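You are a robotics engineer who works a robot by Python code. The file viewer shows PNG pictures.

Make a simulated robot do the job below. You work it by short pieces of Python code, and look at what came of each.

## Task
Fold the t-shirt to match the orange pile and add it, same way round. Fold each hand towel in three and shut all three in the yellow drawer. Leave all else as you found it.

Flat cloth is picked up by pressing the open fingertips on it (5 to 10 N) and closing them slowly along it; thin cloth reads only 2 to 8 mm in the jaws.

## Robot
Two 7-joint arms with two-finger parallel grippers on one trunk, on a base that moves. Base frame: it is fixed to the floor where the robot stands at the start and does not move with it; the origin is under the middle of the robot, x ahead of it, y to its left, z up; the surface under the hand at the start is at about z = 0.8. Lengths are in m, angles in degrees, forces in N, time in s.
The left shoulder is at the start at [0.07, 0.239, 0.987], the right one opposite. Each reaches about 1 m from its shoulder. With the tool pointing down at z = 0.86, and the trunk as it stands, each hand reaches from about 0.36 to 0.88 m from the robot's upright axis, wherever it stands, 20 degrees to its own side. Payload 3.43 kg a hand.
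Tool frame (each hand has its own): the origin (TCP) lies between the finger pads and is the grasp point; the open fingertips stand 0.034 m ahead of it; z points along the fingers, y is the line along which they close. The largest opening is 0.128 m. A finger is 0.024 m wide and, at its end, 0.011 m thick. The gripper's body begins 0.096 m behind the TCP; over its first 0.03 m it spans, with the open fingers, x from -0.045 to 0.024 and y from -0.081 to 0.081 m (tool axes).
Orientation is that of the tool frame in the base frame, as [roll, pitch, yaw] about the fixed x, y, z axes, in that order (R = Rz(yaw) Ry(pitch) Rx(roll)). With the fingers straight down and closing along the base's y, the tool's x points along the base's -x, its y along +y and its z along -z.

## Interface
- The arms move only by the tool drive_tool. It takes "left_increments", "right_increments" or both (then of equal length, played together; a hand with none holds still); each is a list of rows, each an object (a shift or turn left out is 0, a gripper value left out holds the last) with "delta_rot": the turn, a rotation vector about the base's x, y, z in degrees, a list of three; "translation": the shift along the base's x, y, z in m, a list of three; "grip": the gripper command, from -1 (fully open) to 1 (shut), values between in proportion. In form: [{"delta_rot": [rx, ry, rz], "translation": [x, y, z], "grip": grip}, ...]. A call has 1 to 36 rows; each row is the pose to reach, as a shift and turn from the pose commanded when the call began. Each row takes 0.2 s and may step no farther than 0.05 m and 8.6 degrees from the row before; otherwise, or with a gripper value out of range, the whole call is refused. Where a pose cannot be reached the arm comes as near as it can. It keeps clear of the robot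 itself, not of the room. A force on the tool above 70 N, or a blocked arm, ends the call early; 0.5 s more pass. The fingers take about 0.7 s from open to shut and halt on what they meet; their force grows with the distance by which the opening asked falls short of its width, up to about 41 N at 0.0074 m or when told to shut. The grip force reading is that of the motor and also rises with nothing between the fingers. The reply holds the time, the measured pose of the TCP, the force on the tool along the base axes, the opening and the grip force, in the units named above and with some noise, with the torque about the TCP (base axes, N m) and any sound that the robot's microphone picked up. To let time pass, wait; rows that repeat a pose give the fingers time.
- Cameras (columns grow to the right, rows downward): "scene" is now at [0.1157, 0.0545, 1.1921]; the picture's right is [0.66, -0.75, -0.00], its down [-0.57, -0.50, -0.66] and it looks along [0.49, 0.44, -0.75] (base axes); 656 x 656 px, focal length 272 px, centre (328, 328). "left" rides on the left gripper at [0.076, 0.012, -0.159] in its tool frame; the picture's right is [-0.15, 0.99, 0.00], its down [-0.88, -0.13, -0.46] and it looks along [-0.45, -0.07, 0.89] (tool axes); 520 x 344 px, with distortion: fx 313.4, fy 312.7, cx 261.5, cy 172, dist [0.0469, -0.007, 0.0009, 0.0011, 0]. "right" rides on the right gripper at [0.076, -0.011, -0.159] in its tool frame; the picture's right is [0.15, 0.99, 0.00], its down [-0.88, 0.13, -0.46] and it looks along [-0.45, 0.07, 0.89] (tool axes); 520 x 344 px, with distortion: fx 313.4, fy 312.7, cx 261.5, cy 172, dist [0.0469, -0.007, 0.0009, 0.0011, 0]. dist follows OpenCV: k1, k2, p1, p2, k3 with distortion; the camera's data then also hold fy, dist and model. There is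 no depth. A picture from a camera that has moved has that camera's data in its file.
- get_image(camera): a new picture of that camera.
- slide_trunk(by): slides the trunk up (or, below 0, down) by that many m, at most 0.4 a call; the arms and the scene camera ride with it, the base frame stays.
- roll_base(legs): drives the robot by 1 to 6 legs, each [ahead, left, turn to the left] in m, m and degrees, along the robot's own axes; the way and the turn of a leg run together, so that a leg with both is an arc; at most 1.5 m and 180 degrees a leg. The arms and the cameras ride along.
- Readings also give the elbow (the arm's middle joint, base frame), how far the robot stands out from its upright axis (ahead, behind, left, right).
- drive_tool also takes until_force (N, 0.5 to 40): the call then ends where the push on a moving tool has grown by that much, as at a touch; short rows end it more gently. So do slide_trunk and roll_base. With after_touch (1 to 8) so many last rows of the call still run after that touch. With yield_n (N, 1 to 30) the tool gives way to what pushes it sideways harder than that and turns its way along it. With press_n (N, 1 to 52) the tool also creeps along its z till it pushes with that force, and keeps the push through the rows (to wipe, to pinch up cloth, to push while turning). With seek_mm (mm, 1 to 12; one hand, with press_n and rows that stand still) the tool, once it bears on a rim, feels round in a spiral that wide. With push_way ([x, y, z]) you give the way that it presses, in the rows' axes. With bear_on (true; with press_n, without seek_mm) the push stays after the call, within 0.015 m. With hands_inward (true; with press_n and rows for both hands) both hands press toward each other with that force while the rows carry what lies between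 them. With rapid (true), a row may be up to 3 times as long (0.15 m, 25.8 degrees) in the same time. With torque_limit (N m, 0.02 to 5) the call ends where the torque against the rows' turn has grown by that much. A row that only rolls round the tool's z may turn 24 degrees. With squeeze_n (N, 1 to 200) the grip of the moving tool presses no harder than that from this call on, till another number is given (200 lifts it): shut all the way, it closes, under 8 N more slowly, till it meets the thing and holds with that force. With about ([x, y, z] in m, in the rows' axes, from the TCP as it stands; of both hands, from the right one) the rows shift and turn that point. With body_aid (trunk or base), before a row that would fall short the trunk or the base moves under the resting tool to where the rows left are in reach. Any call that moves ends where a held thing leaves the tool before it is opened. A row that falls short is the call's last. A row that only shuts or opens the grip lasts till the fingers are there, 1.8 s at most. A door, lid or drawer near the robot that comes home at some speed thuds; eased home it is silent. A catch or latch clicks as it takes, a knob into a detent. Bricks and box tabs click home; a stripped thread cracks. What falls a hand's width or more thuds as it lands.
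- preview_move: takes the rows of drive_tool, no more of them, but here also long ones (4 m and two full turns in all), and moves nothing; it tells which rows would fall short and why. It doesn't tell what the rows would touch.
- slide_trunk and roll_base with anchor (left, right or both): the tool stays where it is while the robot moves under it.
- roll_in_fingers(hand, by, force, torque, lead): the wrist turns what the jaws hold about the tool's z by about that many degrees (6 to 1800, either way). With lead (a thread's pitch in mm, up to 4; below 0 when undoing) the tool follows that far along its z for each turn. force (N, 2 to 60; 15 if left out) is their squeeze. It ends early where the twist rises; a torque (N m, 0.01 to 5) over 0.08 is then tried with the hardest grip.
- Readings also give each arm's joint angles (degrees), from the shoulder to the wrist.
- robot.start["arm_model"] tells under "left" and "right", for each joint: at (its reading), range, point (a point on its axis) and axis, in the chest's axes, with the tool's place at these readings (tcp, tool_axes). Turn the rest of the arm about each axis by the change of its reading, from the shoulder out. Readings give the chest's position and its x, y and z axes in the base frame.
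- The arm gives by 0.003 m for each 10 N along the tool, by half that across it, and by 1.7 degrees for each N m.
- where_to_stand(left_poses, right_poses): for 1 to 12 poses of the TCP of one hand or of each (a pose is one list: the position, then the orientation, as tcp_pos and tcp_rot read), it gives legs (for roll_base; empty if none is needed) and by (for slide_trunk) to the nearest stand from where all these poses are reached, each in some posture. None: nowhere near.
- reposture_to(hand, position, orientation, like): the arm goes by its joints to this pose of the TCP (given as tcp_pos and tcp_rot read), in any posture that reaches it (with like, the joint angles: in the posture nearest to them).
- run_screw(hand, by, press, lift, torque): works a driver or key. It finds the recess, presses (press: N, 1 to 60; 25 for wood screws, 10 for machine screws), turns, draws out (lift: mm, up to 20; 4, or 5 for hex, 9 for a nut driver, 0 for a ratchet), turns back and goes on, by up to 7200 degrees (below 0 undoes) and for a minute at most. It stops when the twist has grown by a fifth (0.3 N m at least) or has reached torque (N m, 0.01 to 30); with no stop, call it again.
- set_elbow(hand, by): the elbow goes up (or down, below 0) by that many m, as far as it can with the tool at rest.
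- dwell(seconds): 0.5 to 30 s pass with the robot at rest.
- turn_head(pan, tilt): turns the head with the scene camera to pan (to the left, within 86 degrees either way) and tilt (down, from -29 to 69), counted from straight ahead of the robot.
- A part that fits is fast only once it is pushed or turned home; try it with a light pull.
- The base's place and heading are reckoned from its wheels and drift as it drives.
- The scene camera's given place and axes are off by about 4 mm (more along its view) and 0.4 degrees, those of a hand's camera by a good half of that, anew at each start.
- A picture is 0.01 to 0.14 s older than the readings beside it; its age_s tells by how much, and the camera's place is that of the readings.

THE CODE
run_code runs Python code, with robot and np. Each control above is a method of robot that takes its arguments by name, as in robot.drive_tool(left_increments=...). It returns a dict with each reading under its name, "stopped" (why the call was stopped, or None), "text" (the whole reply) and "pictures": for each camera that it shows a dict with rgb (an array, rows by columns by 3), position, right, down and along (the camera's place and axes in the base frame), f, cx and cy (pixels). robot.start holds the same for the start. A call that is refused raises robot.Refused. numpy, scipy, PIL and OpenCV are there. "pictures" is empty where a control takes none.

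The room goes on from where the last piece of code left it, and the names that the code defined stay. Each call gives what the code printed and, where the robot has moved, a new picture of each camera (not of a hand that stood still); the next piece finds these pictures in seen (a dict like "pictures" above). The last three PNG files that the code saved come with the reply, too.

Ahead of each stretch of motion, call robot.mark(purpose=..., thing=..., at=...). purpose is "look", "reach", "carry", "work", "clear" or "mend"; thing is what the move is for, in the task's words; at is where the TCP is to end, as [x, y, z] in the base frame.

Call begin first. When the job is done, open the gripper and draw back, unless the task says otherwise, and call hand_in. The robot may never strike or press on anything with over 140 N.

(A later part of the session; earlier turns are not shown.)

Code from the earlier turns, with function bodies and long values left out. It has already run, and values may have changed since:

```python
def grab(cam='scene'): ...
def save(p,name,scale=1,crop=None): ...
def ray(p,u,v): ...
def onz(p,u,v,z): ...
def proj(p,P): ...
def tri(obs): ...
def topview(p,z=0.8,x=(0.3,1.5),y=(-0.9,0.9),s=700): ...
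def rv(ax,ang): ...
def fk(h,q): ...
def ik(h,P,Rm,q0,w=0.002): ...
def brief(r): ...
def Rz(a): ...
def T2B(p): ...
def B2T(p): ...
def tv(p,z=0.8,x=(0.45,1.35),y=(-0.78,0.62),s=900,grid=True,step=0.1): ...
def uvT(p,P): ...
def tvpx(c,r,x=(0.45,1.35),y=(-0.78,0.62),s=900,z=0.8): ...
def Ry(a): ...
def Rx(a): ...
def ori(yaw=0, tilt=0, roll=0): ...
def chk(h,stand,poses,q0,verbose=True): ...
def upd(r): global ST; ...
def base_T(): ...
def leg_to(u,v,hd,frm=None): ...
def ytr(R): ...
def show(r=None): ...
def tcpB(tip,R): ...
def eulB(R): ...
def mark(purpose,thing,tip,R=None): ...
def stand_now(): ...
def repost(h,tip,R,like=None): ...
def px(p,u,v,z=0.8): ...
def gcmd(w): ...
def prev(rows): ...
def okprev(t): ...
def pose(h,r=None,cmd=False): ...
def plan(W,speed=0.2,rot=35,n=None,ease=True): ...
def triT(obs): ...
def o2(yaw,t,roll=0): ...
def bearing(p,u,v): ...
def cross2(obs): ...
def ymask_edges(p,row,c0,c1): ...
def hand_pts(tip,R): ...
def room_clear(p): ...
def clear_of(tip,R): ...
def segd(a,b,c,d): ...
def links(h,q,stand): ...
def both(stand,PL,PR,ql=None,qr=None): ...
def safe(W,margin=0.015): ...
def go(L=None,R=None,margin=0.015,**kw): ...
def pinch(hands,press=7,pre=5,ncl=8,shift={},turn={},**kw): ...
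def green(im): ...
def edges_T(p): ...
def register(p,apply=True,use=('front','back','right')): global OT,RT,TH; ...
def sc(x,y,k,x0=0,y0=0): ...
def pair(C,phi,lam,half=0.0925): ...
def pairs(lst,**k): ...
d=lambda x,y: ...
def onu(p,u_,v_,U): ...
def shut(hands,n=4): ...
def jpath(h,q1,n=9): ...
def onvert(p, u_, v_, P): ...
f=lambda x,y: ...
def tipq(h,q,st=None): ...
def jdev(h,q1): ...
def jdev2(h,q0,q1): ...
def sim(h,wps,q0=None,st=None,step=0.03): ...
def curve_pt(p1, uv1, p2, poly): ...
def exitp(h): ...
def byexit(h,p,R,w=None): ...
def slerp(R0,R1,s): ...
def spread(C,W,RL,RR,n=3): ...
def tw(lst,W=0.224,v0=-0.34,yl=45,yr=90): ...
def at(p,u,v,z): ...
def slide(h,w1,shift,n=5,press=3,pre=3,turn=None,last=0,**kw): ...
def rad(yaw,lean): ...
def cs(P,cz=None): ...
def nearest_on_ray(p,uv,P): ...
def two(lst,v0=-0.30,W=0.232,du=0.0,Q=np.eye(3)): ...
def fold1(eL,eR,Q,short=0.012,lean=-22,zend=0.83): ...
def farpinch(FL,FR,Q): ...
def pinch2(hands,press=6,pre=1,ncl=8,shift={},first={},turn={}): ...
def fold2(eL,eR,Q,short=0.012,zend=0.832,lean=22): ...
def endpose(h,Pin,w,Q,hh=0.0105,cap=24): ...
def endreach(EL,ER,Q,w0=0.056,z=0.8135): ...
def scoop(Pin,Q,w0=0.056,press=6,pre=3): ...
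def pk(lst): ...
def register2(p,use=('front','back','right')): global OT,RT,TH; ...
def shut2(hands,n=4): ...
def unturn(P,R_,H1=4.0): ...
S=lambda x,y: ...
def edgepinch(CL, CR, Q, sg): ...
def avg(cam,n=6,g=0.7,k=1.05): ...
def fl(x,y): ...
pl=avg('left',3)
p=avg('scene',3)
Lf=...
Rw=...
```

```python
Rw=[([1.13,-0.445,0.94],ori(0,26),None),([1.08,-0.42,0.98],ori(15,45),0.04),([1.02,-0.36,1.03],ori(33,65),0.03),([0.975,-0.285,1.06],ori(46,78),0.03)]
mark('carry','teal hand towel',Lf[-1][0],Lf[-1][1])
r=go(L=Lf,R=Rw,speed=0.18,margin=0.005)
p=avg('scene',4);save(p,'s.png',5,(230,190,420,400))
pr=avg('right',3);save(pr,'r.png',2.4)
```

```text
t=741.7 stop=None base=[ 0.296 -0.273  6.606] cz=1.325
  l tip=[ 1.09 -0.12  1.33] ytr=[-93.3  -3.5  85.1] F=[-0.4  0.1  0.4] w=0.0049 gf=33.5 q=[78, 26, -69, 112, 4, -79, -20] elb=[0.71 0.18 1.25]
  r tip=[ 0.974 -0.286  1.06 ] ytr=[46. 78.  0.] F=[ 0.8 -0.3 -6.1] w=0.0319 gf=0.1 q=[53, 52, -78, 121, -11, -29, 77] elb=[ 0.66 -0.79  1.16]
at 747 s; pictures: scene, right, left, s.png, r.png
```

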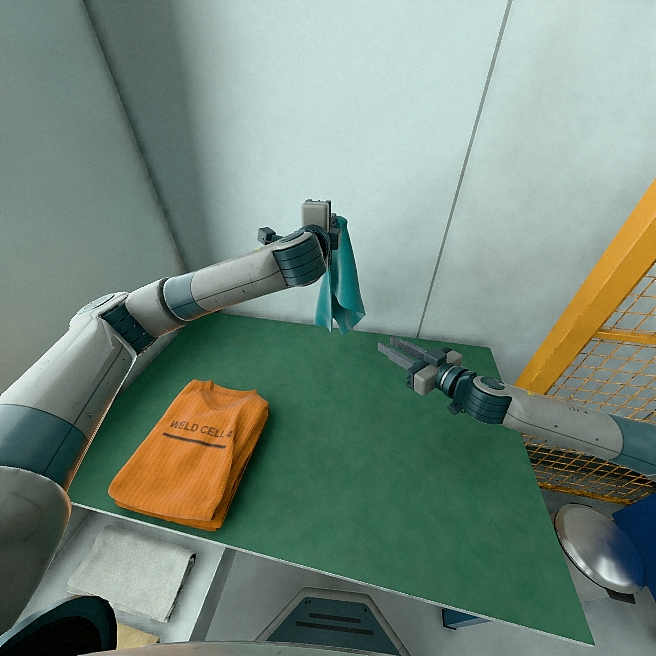

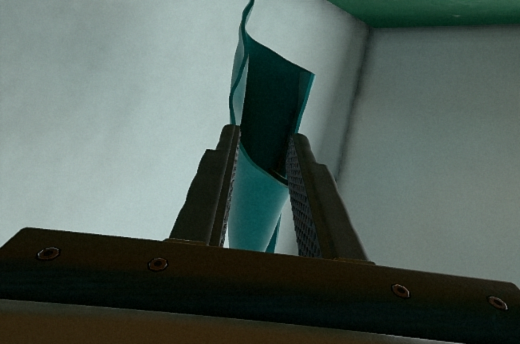

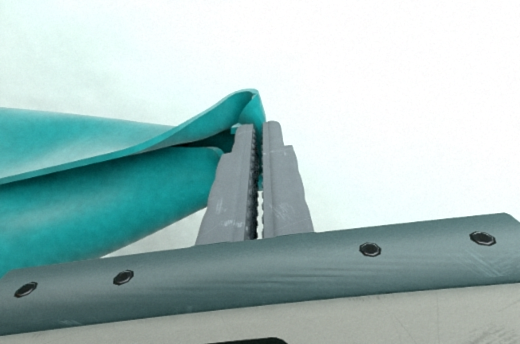

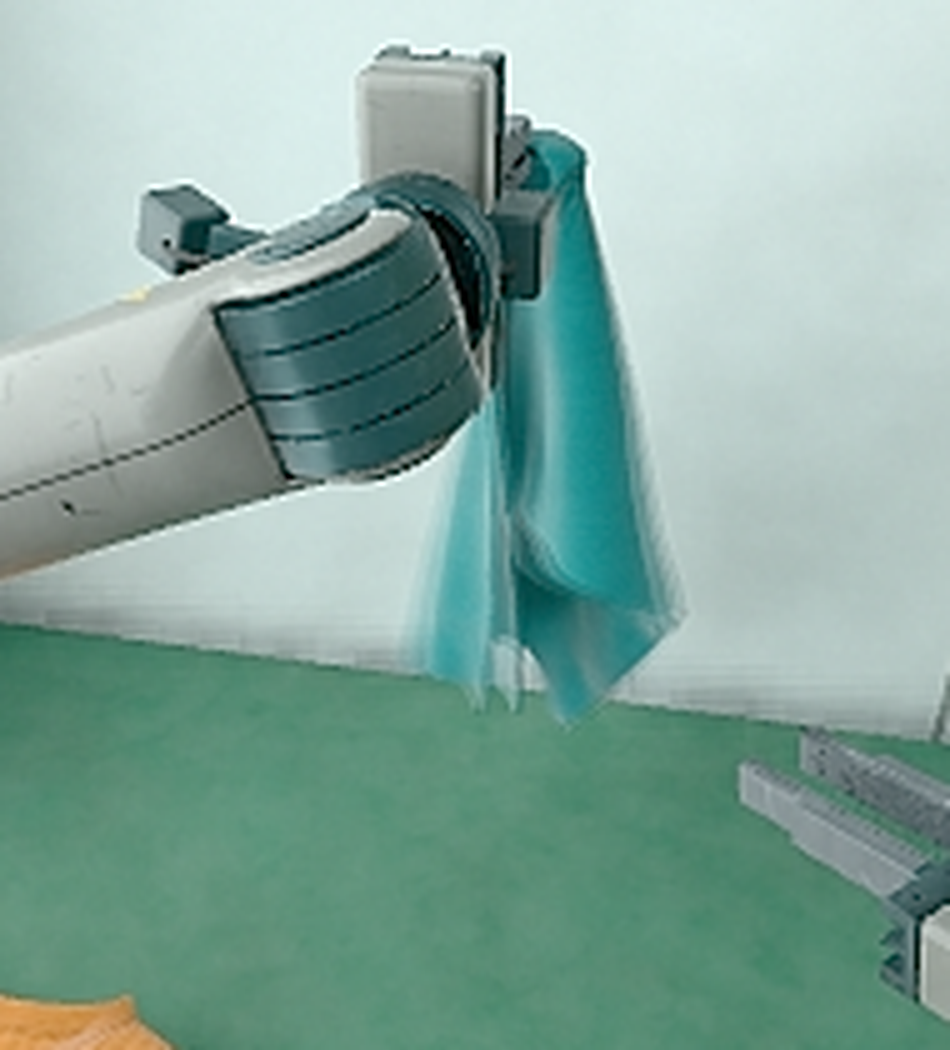

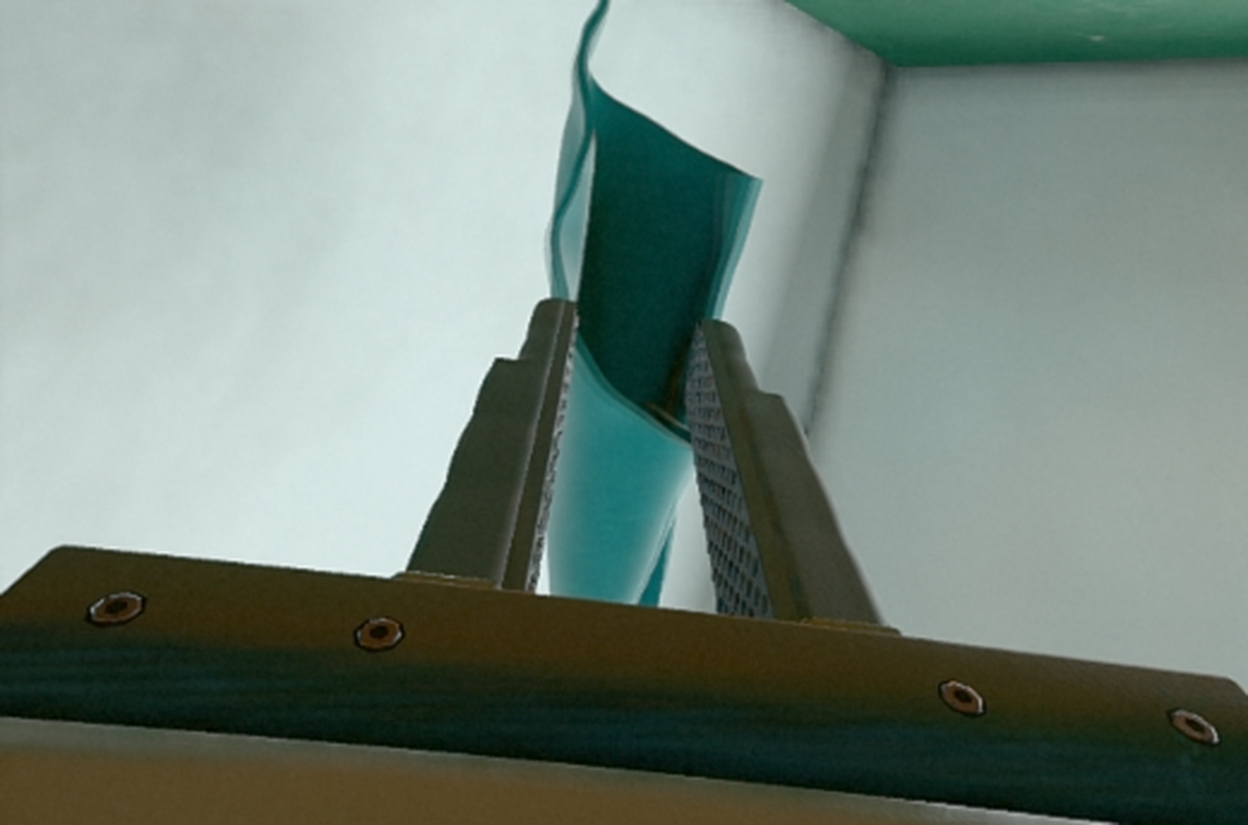

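```python
import time;time.sleep(1.5)
p=avg('scene',4);save(p,'s.png',7,(290,200,400,350))
pr=avg('right',4,g=0.55,k=1.1);q=dict(pr);q['rgb']=np.ascontiguousarray(pr['rgb'][::-1,::-1]);save(q,'r.png',4,(160,74,350,344))
pl=avg('left',2,g=1,k=1);save(pl,'l.png',2)
```

```text
at 748 s; pictures: s.png, r.png, l.png
```

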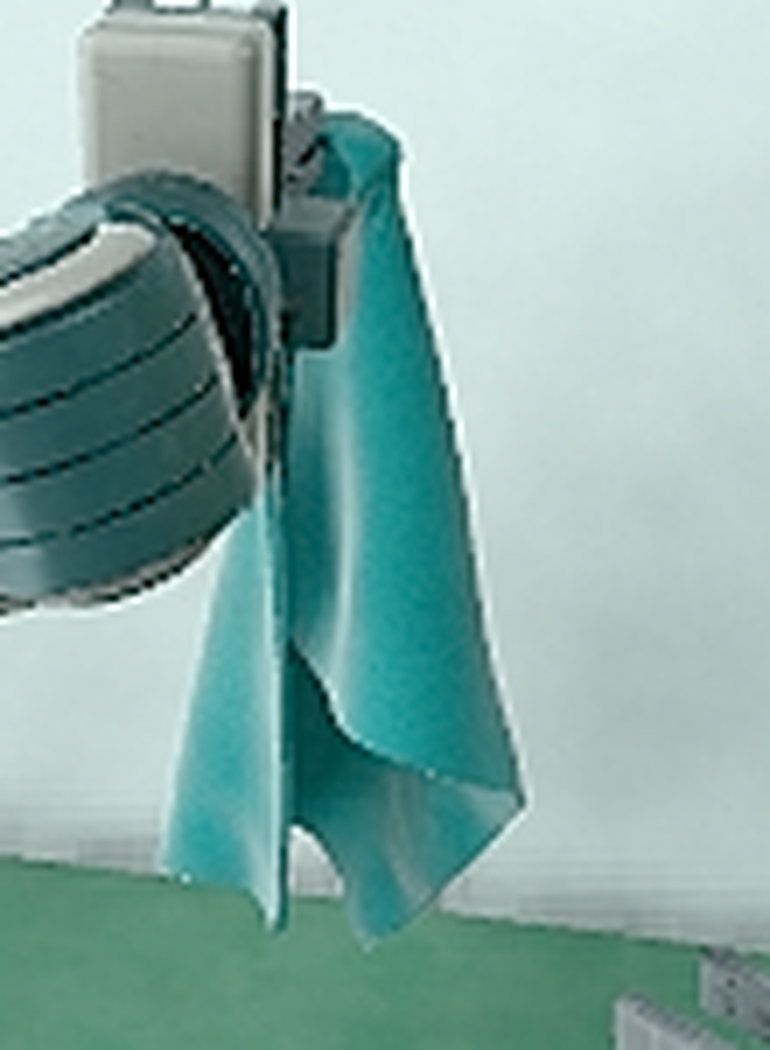

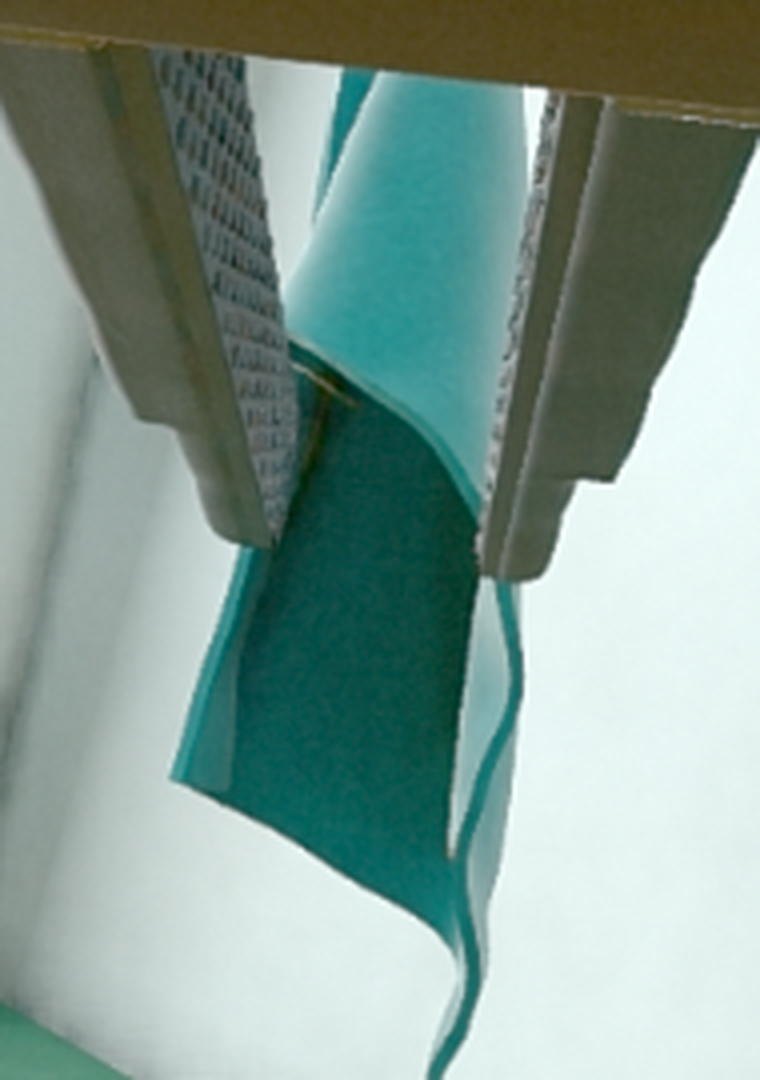

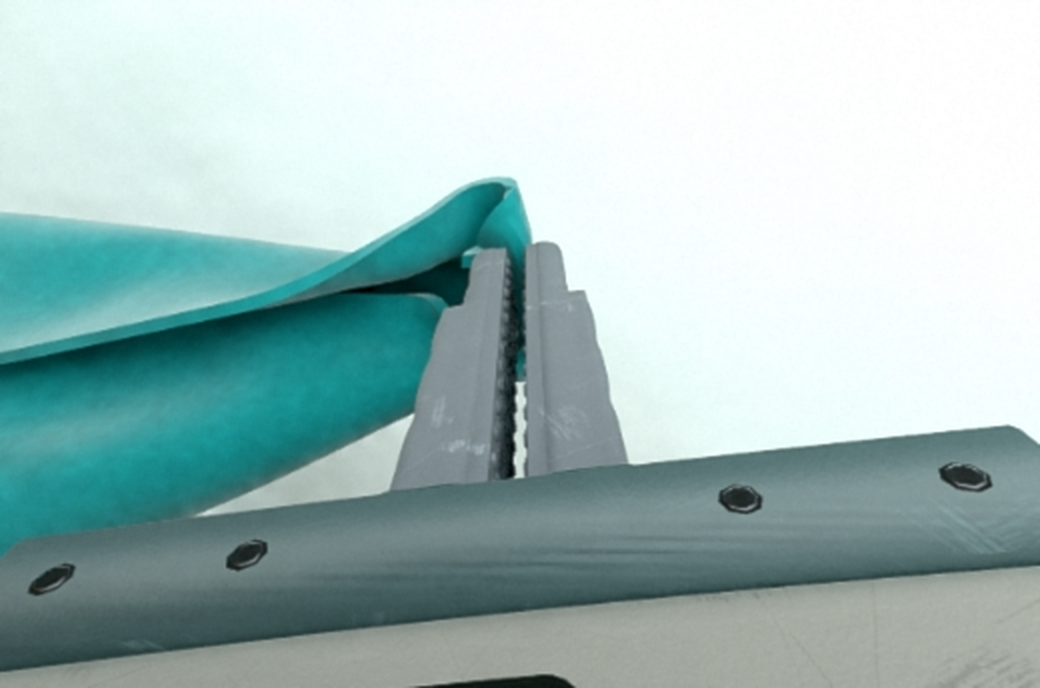

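```python
def fr(x,y):
    a,b=sc(x,y,4,160,74);return (519-a,343-b)
S=lambda x,y: sc(x,y,7,290,200)
print('F',triT([(p,*S(275,932)),(pr,*fr(175,780))]))
poly=[fr(175,780),fr(210,660),fr(245,550),fr(320,200),fr(345,70)]
for xy in [(283,850),(285,750),(283,650),(275,500)]: print('long',xy,curve_pt(p,S(*xy),pr,poly))
poly=[fr(175,780),fr(230,803),fr(300,850),fr(380,895),fr(440,932),fr(460,965)]
for xy in [(250,900),(210,885),(165,868)]: print('short',xy,curve_pt(p,S(*xy),pr,poly))
print('bend',curve_pt(p,S(522,800),pr,[fr(480,510),fr(505,590),fr(518,680),fr(460,860)]))
print('cone',curve_pt(p,S(350,740),pr,[fr(480,510),fr(420,430),fr(290,340)]),curve_pt(p,S(297,652),pr,[fr(420,430),fr(290,340),fr(260,320)]))
```

```text
F (array([ 1.0477, -0.1247,  1.0016]), [array([ 0.1, -0.2]), array([ 0.6, -0.4])])
long (283, 850) (array([ 1.0526, -0.1266,  1.0425]), np.float64(0.27))
long (285, 750) (array([ 1.0585, -0.1261,  1.0899]), np.float64(0.15))
long (283, 650) (array([ 1.062 , -0.1245,  1.1353]), np.float64(0.4))
long (275, 500) (array([ 1.0672, -0.1201,  1.1975]), np.float64(0.09))
short (250, 900) (array([ 1.0688, -0.1087,  0.9986]), np.float64(0.11))
short (210, 885) (array([ 1.0752, -0.0891,  0.9988]), np.float64(0.12))
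short (165, 868) (array([ 1.0853, -0.0658,  0.9967]), np.float64(1.53))
bend (array([ 1.0582, -0.2232,  1.0793]), np.float64(0.08))
cone (array([ 0.6119, -0.2206,  1.4198]), np.float64(0.44)) (array([ 1.0601, -0.1304,  1.1363]), np.float64(0.17))
at 748 s; pictures: none, as the robot has not moved
```

```python
F=np.array([1.048,-0.125,1.002]);d=np.array([np.cos(np.radians(45)),np.sin(np.radians(45)),0]);Ra=ori(45,80)
Rw=[([0.985,-0.205,1.034],Ra,None),(F-d*0.025+[0,0,0.024],Ra,None),(F+d*0.023+[0,0,0.017],Ra,None)]
Rs=[([0.95,-0.12,1.06],slerp(Ra,o2(0,0,45),0.3),None),([0.80,-0.115,1.10],slerp(Ra,o2(0,0,45),0.75),None),([0.69,-0.11,1.105],o2(0,0,45),None),
    ([0.69,-0.16,1.03],o2(0,0,45),None),([0.69,-0.26,0.93],o2(0,0,40),None),([0.69,-0.355,0.825],o2(0,0,25),None)]
Ls=[([1.075,-0.115,1.27],o2(-65,62),None),([1.05,-0.11,1.18],o2(-20,35),None),([1.025,-0.11,1.105],o2(25,15,10),None),
    ([1.025,-0.16,1.03],o2(25,15,8),None),([1.025,-0.26,0.93],o2(25,18,5),None),([1.025,-0.355,0.825],o2(25,22,0),None)]
sim('right',Rw+Rs);cs(Ls)
```

```text
r [ 0.98 -0.2   1.03] [ 50  39 -78 112 -16 -33  77] err 0.000 elb [ 0.69 -0.71  1.11] max v -0.71
   r [ 1.03 -0.14  1.03] [ 54  29 -78 100 -15 -30  76] err 0.000 elb [ 0.73 -0.65  1.1 ] max v -0.65
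   r [ 1.06 -0.11  1.02] [ 55  23 -78  90 -15 -27  77] err 0.000 elb [ 0.74 -0.6   1.1 ] max v -0.60
   r [ 0.95 -0.12  1.06] [ 66  29 -84 115  17 -49  80] err 0.000 elb [ 0.76 -0.64  1.17] max v -0.62
   r [ 0.8  -0.12  1.1 ] [ 73  28 -78 128  54 -63  98] err 0.000 elb [ 0.78 -0.63  1.22] max v -0.63
   r [ 0.69 -0.11  1.1 ] [ 70  25 -74 135  65 -66 114] err 0.000 elb [ 0.79 -0.61  1.2 ] max v -0.61
   r [ 0.69 -0.16  1.03] [ 62  34 -78 137  58 -60 106] err 0.000 elb [ 0.74 -0.68  1.16] max v -0.63
   r [ 0.69 -0.26  0.93] [ 54  48 -85 135  56 -51  92] err 0.000 elb [ 0.67 -0.77  1.15] max v -0.70
   r [ 0.69 -0.36  0.82] [ 51  52 -92 129  52 -56  86] err 0.000 elb [ 0.65 -0.8   1.14] max v -0.78
   l [ 1.08 -0.12  1.27] [ 75  23 -57 106  26 -89  -9] err 0.000 elb [0.71 0.16 1.24] max v 0.17
   l [ 1.05 -0.11  1.18] [  68   13  -42   94   36 -107   21] err 0.000 elb [0.72 0.09 1.19] max v 0.15
   l [ 1.02 -0.11  1.1 ] [  74   10  -56   79   47 -113   67] err 0.000 elb [0.74 0.07 1.23] max v 0.08
   l [ 1.02 -0.16  1.03] [  68    6  -58   76   43 -107   70] err 0.000 elb [0.73 0.04 1.18] max v 0.06
   l [ 1.02 -0.26  0.93] [ 62  -3 -63  68  35 -94  75] err 0.000 elb [ 0.72 -0.03  1.14] max v 0.02
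   l [ 1.02 -0.36  0.82] [ 55 -13 -67  51  28 -75  78] err 0.000 elb [ 0.69 -0.11  1.1 ] max v -0.05
   clear [0.32 0.3  0.26 0.26 0.24 0.13]
at 748 s; pictures: none, as the robot has not moved
```

```python
mark('reach','teal hand towel',Rw[-1][0],Ra)
r=go(R=Rw[:2],speed=0.14)
p=avg('scene',3);save(p,'s.png',8,(295,270,395,370))
pr=avg('right',3,g=0.55,k=1.1);q=dict(pr);q['rgb']=np.ascontiguousarray(pr['rgb'][::-1,::-1]);save(q,'r.png',4,(150,74,370,344))
```

```text
t=749.6 stop=None base=[ 0.296 -0.273  6.606] cz=1.324
  l tip=[ 1.09  -0.119  1.33 ] ytr=[-93.3  -3.5  85.1] F=[-0.1  0.3  0.5] w=0.0049 gf=33.7 q=[78, 26, -69, 112, 4, -79, -20] elb=[0.71 0.18 1.25]
  r tip=[ 1.031 -0.142  1.026] ytr=[45.1 80.   0. ] F=[ 1.1 -0.5 -5.5] w=0.0319 gf=0.0 q=[53, 30, -78, 102, -15, -32, 75] elb=[ 0.73 -0.65  1.1 ]
at 750 s; pictures: scene, right, s.png, r.png
```

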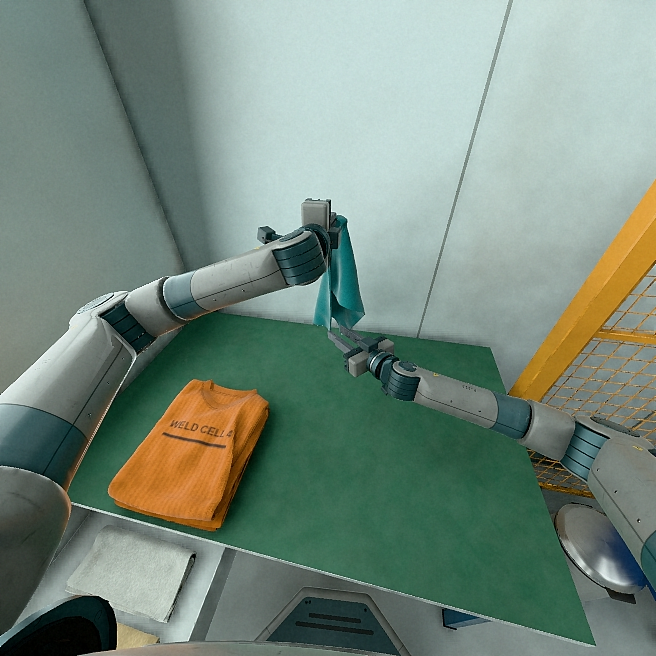

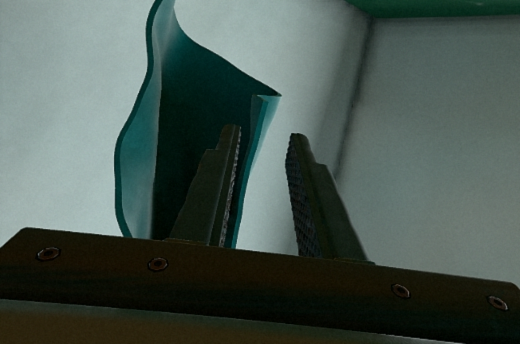

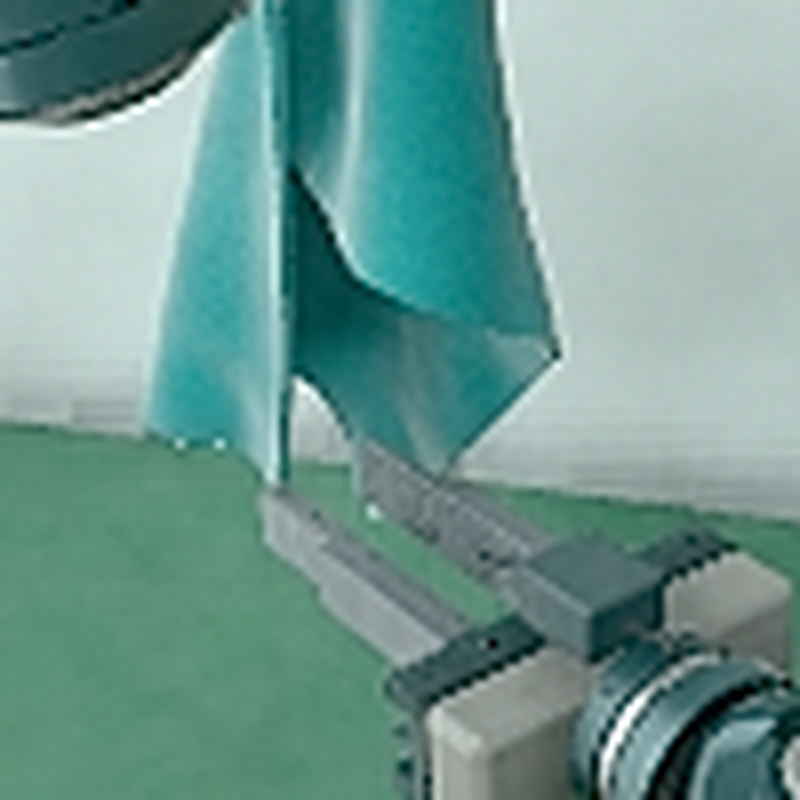

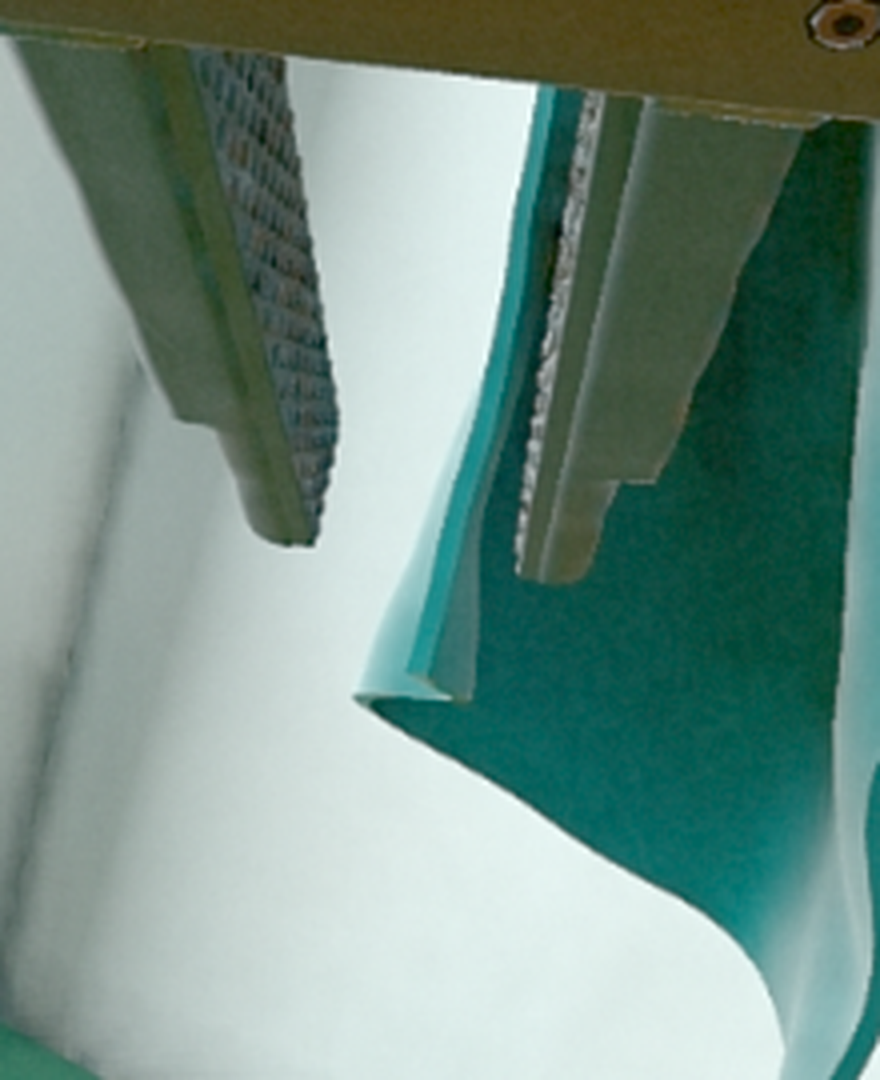

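```python
r=go(R=Rw[2:],speed=0.08,quiet=True)
r=shut(['right'])
pr=avg('right',2,g=0.55,k=1.1);q=dict(pr);q['rgb']=np.ascontiguousarray(pr['rgb'][::-1,::-1]);save(q,'r.png',3,(130,74,390,344))
```

```text
t=752.5 stop=None base=[ 0.296 -0.273  6.606] cz=1.325
  l tip=[ 1.09  -0.119  1.33 ] ytr=[-93.3  -3.5  85.1] F=[-0.1  0.3  0.4] w=0.0049 gf=33.6 q=[78, 26, -69, 112, 4, -79, -20] elb=[0.71 0.18 1.25]
  r tip=[ 1.064 -0.108  1.018] ytr=[45.2 79.9  0.1] F=[ 0.9 -0.6 -6.1] w=0.0029 gf=40.6 q=[55, 24, -78, 93, -15, -28, 76] elb=[ 0.74 -0.61  1.1 ]
at 753 s; pictures: scene, right, r.png
```

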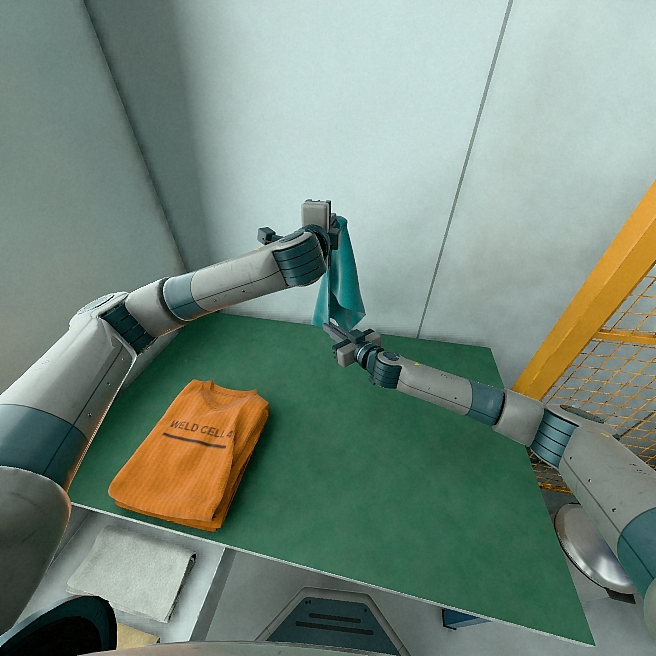

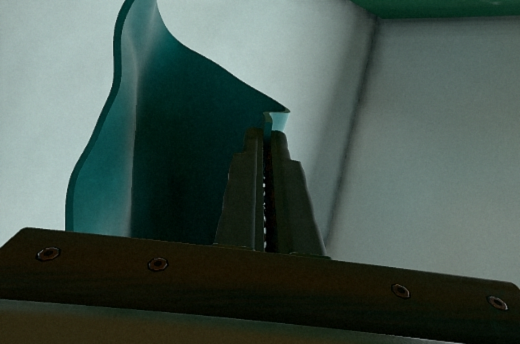

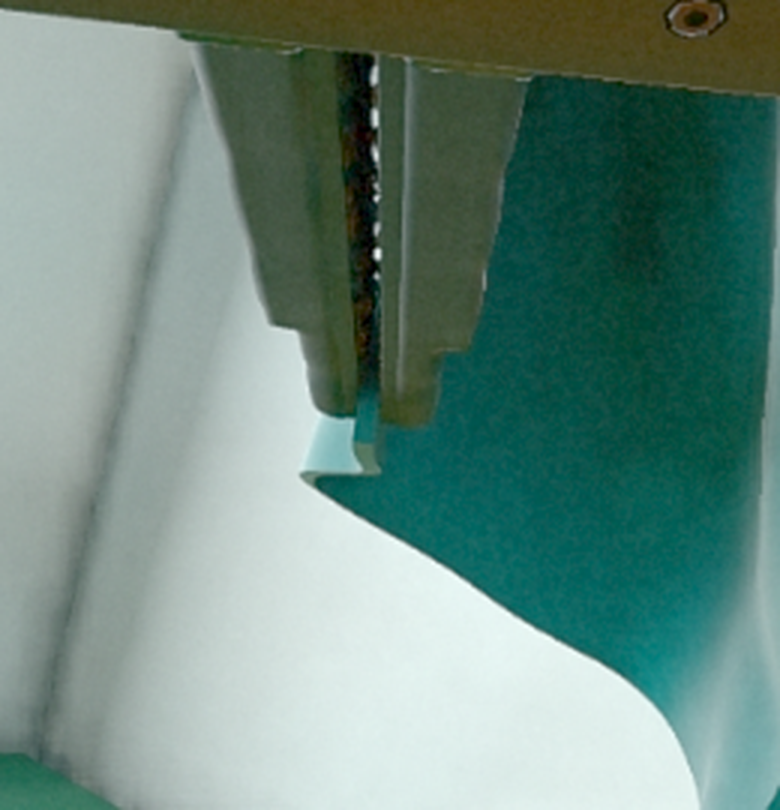

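```python
Re=o2(0,0,45)
Ls=[([1.08,-0.115,1.315],o2(-55,62),None),([1.055,-0.11,1.24],o2(0,36,3),None),([1.03,-0.11,1.12],o2(60,18,10),None)]
Rs=[([0.922,-0.112,1.042],slerp(Ra,Re,0.33),None),([0.78,-0.11,1.081],slerp(Ra,Re,0.7),None),([0.706,-0.11,1.12],Re,None)]
Ll=[([1.03,-0.16,1.03],o2(65,18,8),None),([1.03,-0.26,0.93],o2(65,20,5),None),([1.03,-0.355,0.825],o2(65,22,3),None)]
cs(Ls+Ll);sim('right',Rs)
rows=plan({'left':Ls,'right':Rs},speed=0.16,rot=40)
tl=[B2T(tcpB(*pose('left'))+np.array(a['translation'])) for a in rows['left_increments']]
print(len(tl));print(prev(rows))
```

```text
l [ 1.08 -0.12  1.32] [ 76  20 -52 104  27 -92  -4] err 0.000 elb [0.72 0.14 1.25] max v 0.17
   l [ 1.06 -0.11  1.24] [  72    9  -38   91   32 -113   36] err 0.000 elb [0.74 0.06 1.22] max v 0.13
   l [ 1.03 -0.11  1.12] [  74   10  -54   81   45 -113  102] err 0.000 elb [0.74 0.07 1.23] max v 0.08
   l [ 1.03 -0.16  1.03] [  66    6  -57   78   39 -106  109] err 0.000 elb [0.73 0.04 1.17] max v 0.06
   l [ 1.03 -0.26  0.93] [ 60  -3 -62  69  32 -94 114] err 0.000 elb [ 0.71 -0.03  1.13] max v 0.03
   l [ 1.03 -0.36  0.82] [ 56 -15 -66  46  25 -76 116] err 0.000 elb [ 0.69 -0.13  1.11] max v -0.05
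   clear [0.32 0.31 0.25 0.25 0.23 0.12]
   r [ 0.92 -0.11  1.04] [ 62  28 -83 117  16 -52  81] err 0.000 elb [ 0.76 -0.63  1.15] max v -0.62
   r [ 0.78 -0.11  1.08] [ 67  26 -77 132  45 -68  98] err 0.000 elb [ 0.78 -0.62  1.18] max v -0.62
   r [ 0.71 -0.11  1.12] [ 69  24 -69 133  68 -69 110] err 0.000 elb [ 0.78 -0.61  1.19] max v -0.61
25
every row is in reach
at 753 s; pictures: scene
```

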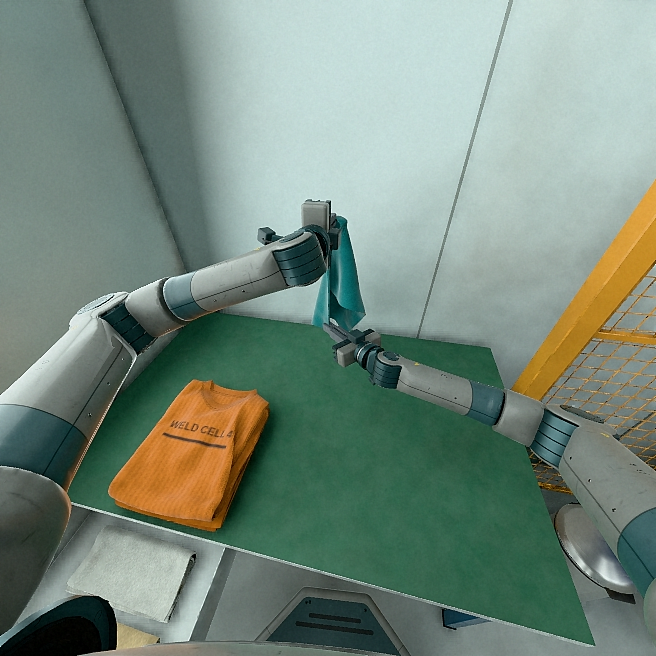

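```python
Ls=[([1.08,-0.115,1.315],o2(-55,64),None),([1.055,-0.11,1.24],o2(0,42,3),None),([1.03,-0.11,1.12],o2(60,24,8),None)]
mark('work','teal hand towel',Ls[-1][0],Ls[-1][1])
r=go(L=Ls,R=Rs,speed=0.16,rot=40)
time.sleep(1.0)
p=grab('scene');save(p,'s.png',4,(220,240,460,500))
```

```text
t=758.3 stop=None base=[ 0.296 -0.273  6.606] cz=1.325
  l tip=[ 1.028 -0.11   1.12 ] ytr=[ 55.8  19.1 -15.5] F=[-7.2  0.2  0.9] w=0.0052 gf=34.3 q=[68, 10, -48, 90, 37, -116, 101] elb=[0.73 0.07 1.19]
  r tip=[ 0.709 -0.111  1.119] ytr=[ 0.2  0.8 44.7] F=[ 7.3 -1.  -3.8] w=0.0029 gf=41.2 q=[68, 24, -67, 135, 67, -72, 112] elb=[ 0.79 -0.6   1.18]
at 760 s; pictures: scene, right, left, s.png
```

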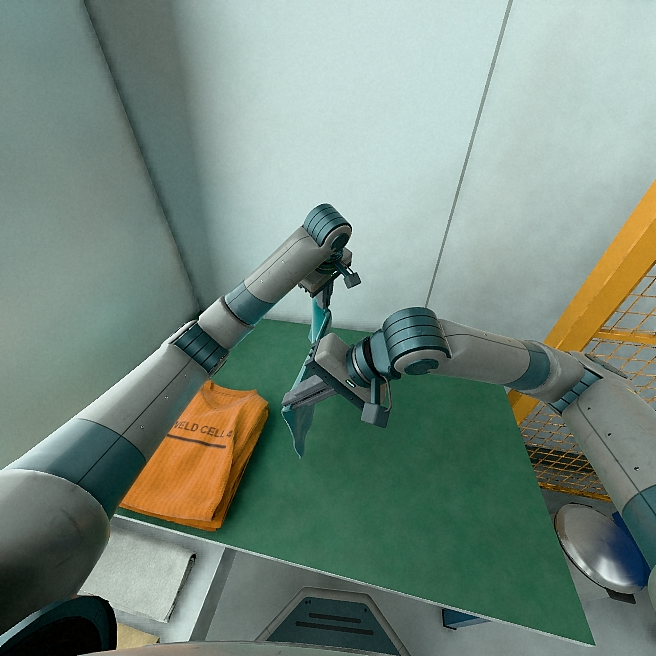

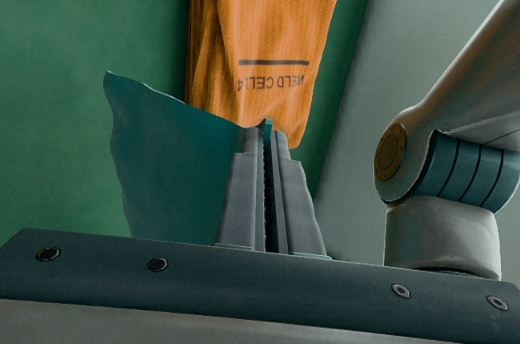

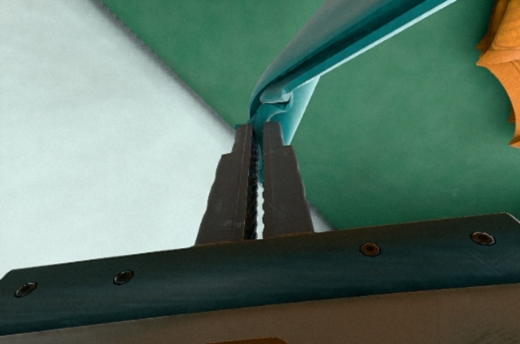

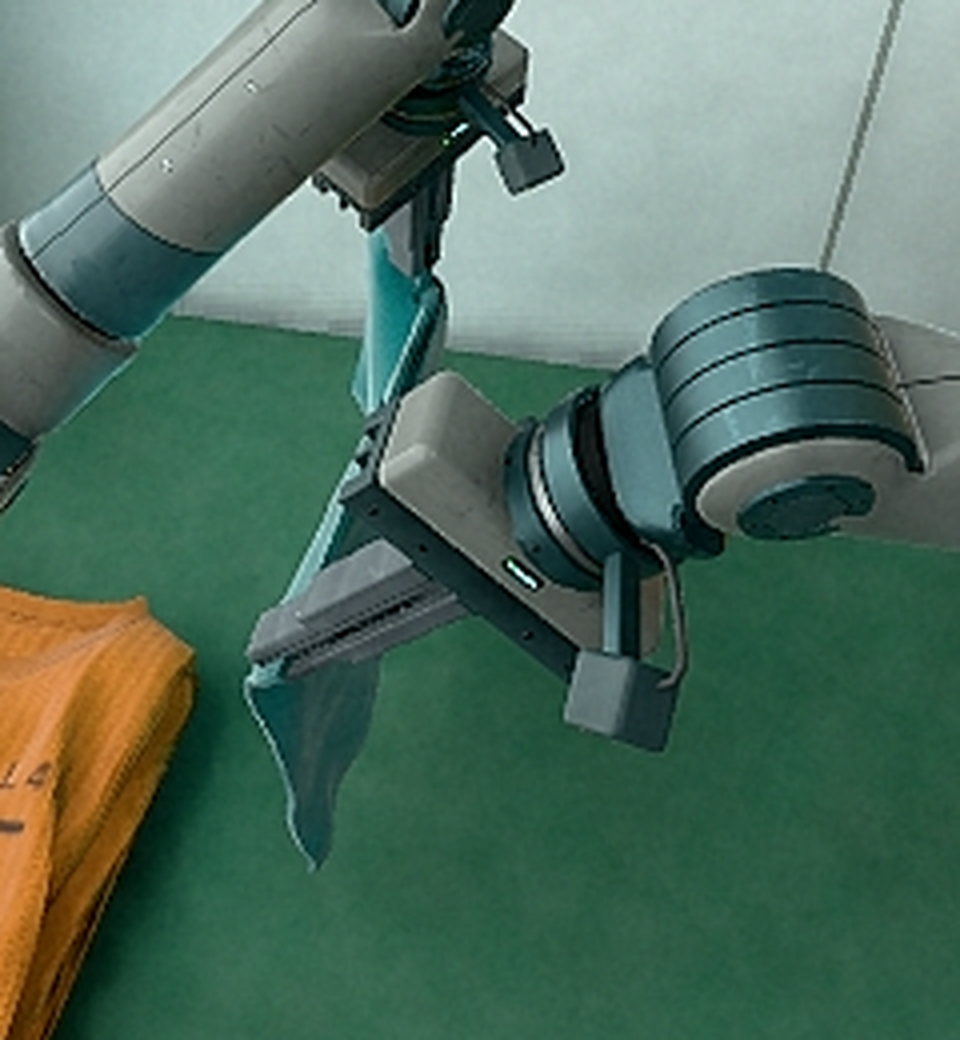

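```python
pl=avg('left',4,g=0.6,k=1.1);save(pl,'l.png',5,(200,0,460,190))
p=avg('scene',4);save(p,'s.png',10,(285,280,365,380))
pr=avg('right',3,g=0.55,k=1.1);save(pr,'r.png',3,(60,40,360,260))
```

```text
at 764 s; pictures: l.png, s.png, r.png
```

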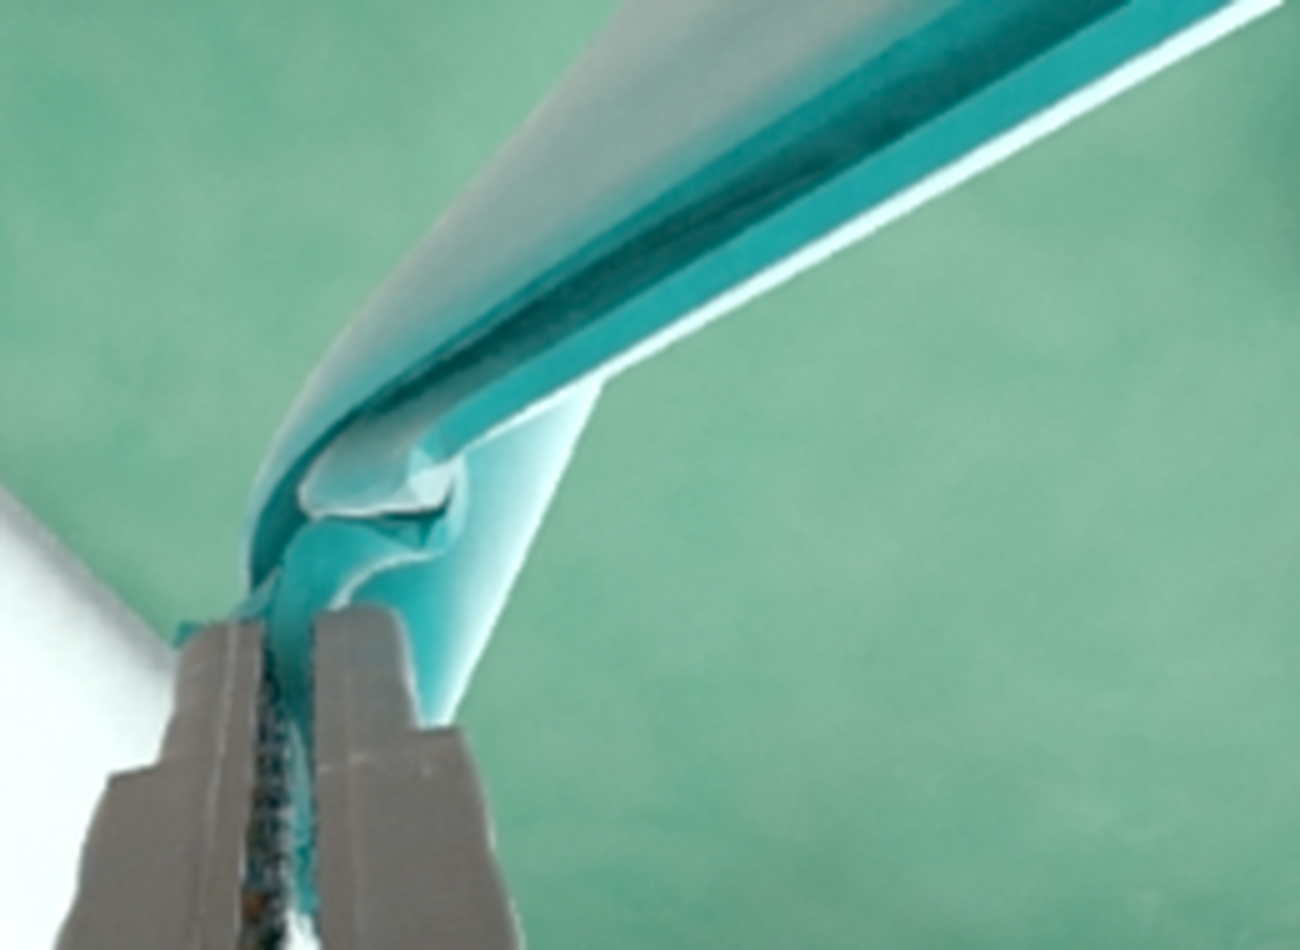

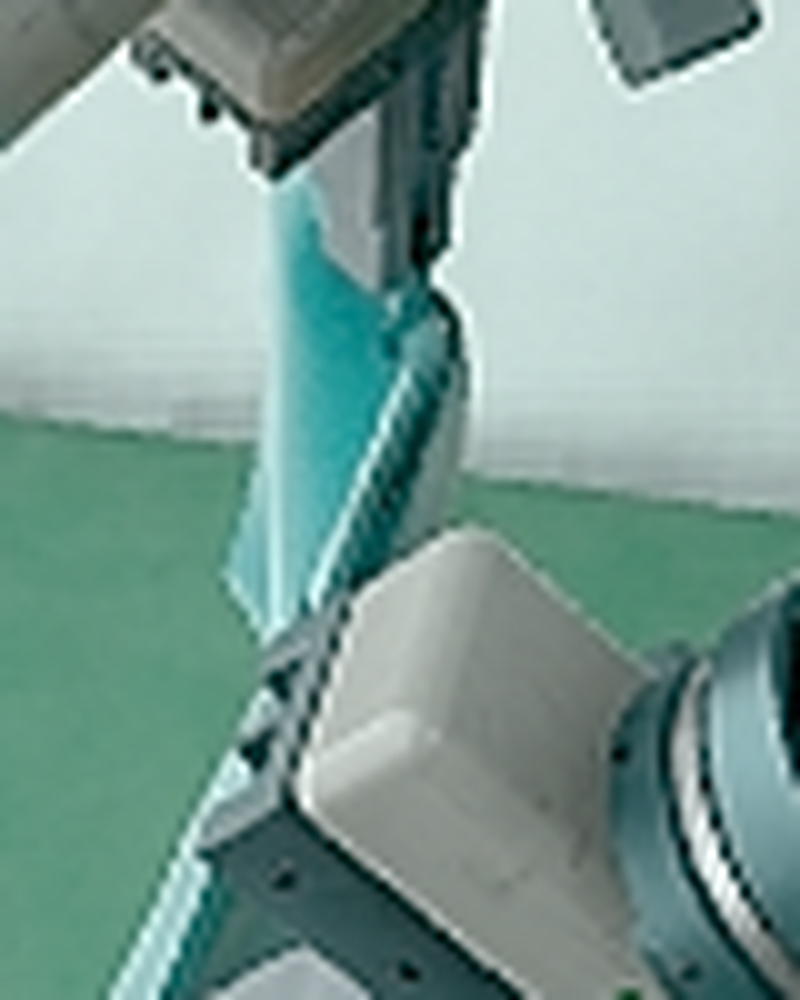

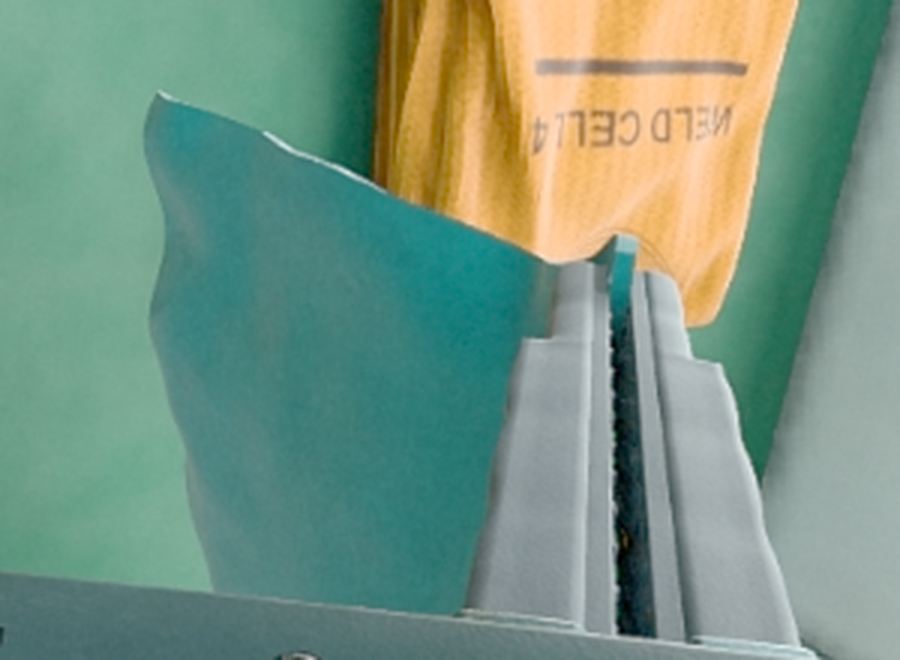

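```python
L1=[([0.99,-0.112,1.10],o2(35,22,12),None),([0.967,-0.115,1.075],o2(12,20,20),None)]
R1=[([0.675,-0.112,1.10],o2(0,0,45),None),([0.65,-0.115,1.075],o2(0,0,45),None)]
L2=[([0.967,-0.17,1.01],o2(12,18,20),None),([0.967,-0.27,0.915],o2(15,15,18),None),([0.967,-0.36,0.83],o2(20,12,15),None)]
R2=[([0.65,-0.17,1.01],o2(0,0,45),None),([0.65,-0.27,0.915],o2(0,0,40),None),([0.65,-0.36,0.83],o2(0,0,28),None)]
cs(L1+L2);sim('right',R1+R2)
```

```text
l [ 0.99 -0.11  1.1 ] [  72   15  -61   94   46 -113   86] err 0.000 elb [0.73 0.1  1.21] max v 0.10
   l [ 0.97 -0.12  1.08] [  77   15  -74   95   51 -113   70] err 0.000 elb [0.74 0.1  1.24] max v 0.10
   l [ 0.97 -0.17  1.01] [  73    8  -77   88   47 -110   72] err 0.000 elb [0.74 0.05 1.21] max v 0.08
   l [ 0.97 -0.27  0.92] [  67   -6  -81   69   43 -101   76] err 0.000 elb [ 0.73 -0.06  1.17] max v 0.03
   l [ 0.97 -0.36  0.83] [ 64 -21 -88  40  48 -85  77] err 0.000 elb [ 0.7  -0.17  1.16] max v -0.08
   clear [0.31 0.35 0.3  0.21 0.13]
   r [ 0.68 -0.11  1.1 ] [ 64  23 -69 137  63 -72 113] err 0.000 elb [ 0.77 -0.6   1.16] max v -0.60
   r [ 0.65 -0.12  1.08] [ 61  23 -72 140  57 -73 116] err 0.000 elb [ 0.76 -0.6   1.14] max v -0.60
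   r [ 0.65 -0.17  1.01] [ 53  34 -75 142  52 -66 107] err 0.000 elb [ 0.71 -0.68  1.11] max v -0.62
   r [ 0.65 -0.27  0.92] [ 45  50 -81 140  50 -55  93] err 0.000 elb [ 0.64 -0.78  1.11] max v -0.70
   r [ 0.65 -0.36  0.83] [ 42  56 -86 134  48 -56  86] err 0.000 elb [ 0.61 -0.82  1.13] max v -0.79
at 764 s; pictures: none, as the robot has not moved
```

```python
L1=[([1.0,-0.112,1.10],o2(35,24,11),None),([0.976,-0.115,1.078],o2(12,22,16),None)]
R1=[([0.684,-0.112,1.10],o2(0,0,45),None),([0.66,-0.115,1.078],o2(0,0,45),None)]
mark('work','teal hand towel',[0.976,-0.36,0.83],o2(20,14,8))
r=go(L=L1,R=R1,speed=0.1,rot=35)
time.sleep(0.5)
pl=avg('left',3,g=0.6,k=1.1);save(pl,'l.png',2.2)
p=avg('scene',3);save(p,'s.png',5,(240,270,420,490))
```

```text
t=766.9 stop=None base=[ 0.296 -0.273  6.606] cz=1.324
  l tip=[ 0.976 -0.117  1.079] ytr=[11.3 25.2 10.5] F=[-0.2 -1.1  0.7] w=0.0046 gf=32.6 q=[86, 19, -85, 99, 60, -101, 79] elb=[0.74 0.13 1.3 ]
  r tip=[ 0.659 -0.114  1.077] ytr=[-0.2 -0.6 44.9] F=[ 0.8 -0.3 -2.7] w=0.0029 gf=41.0 q=[62, 23, -72, 141, 58, -73, 117] elb=[ 0.77 -0.6   1.14]
at 768 s; pictures: scene, right, left, l.png, s.png
```

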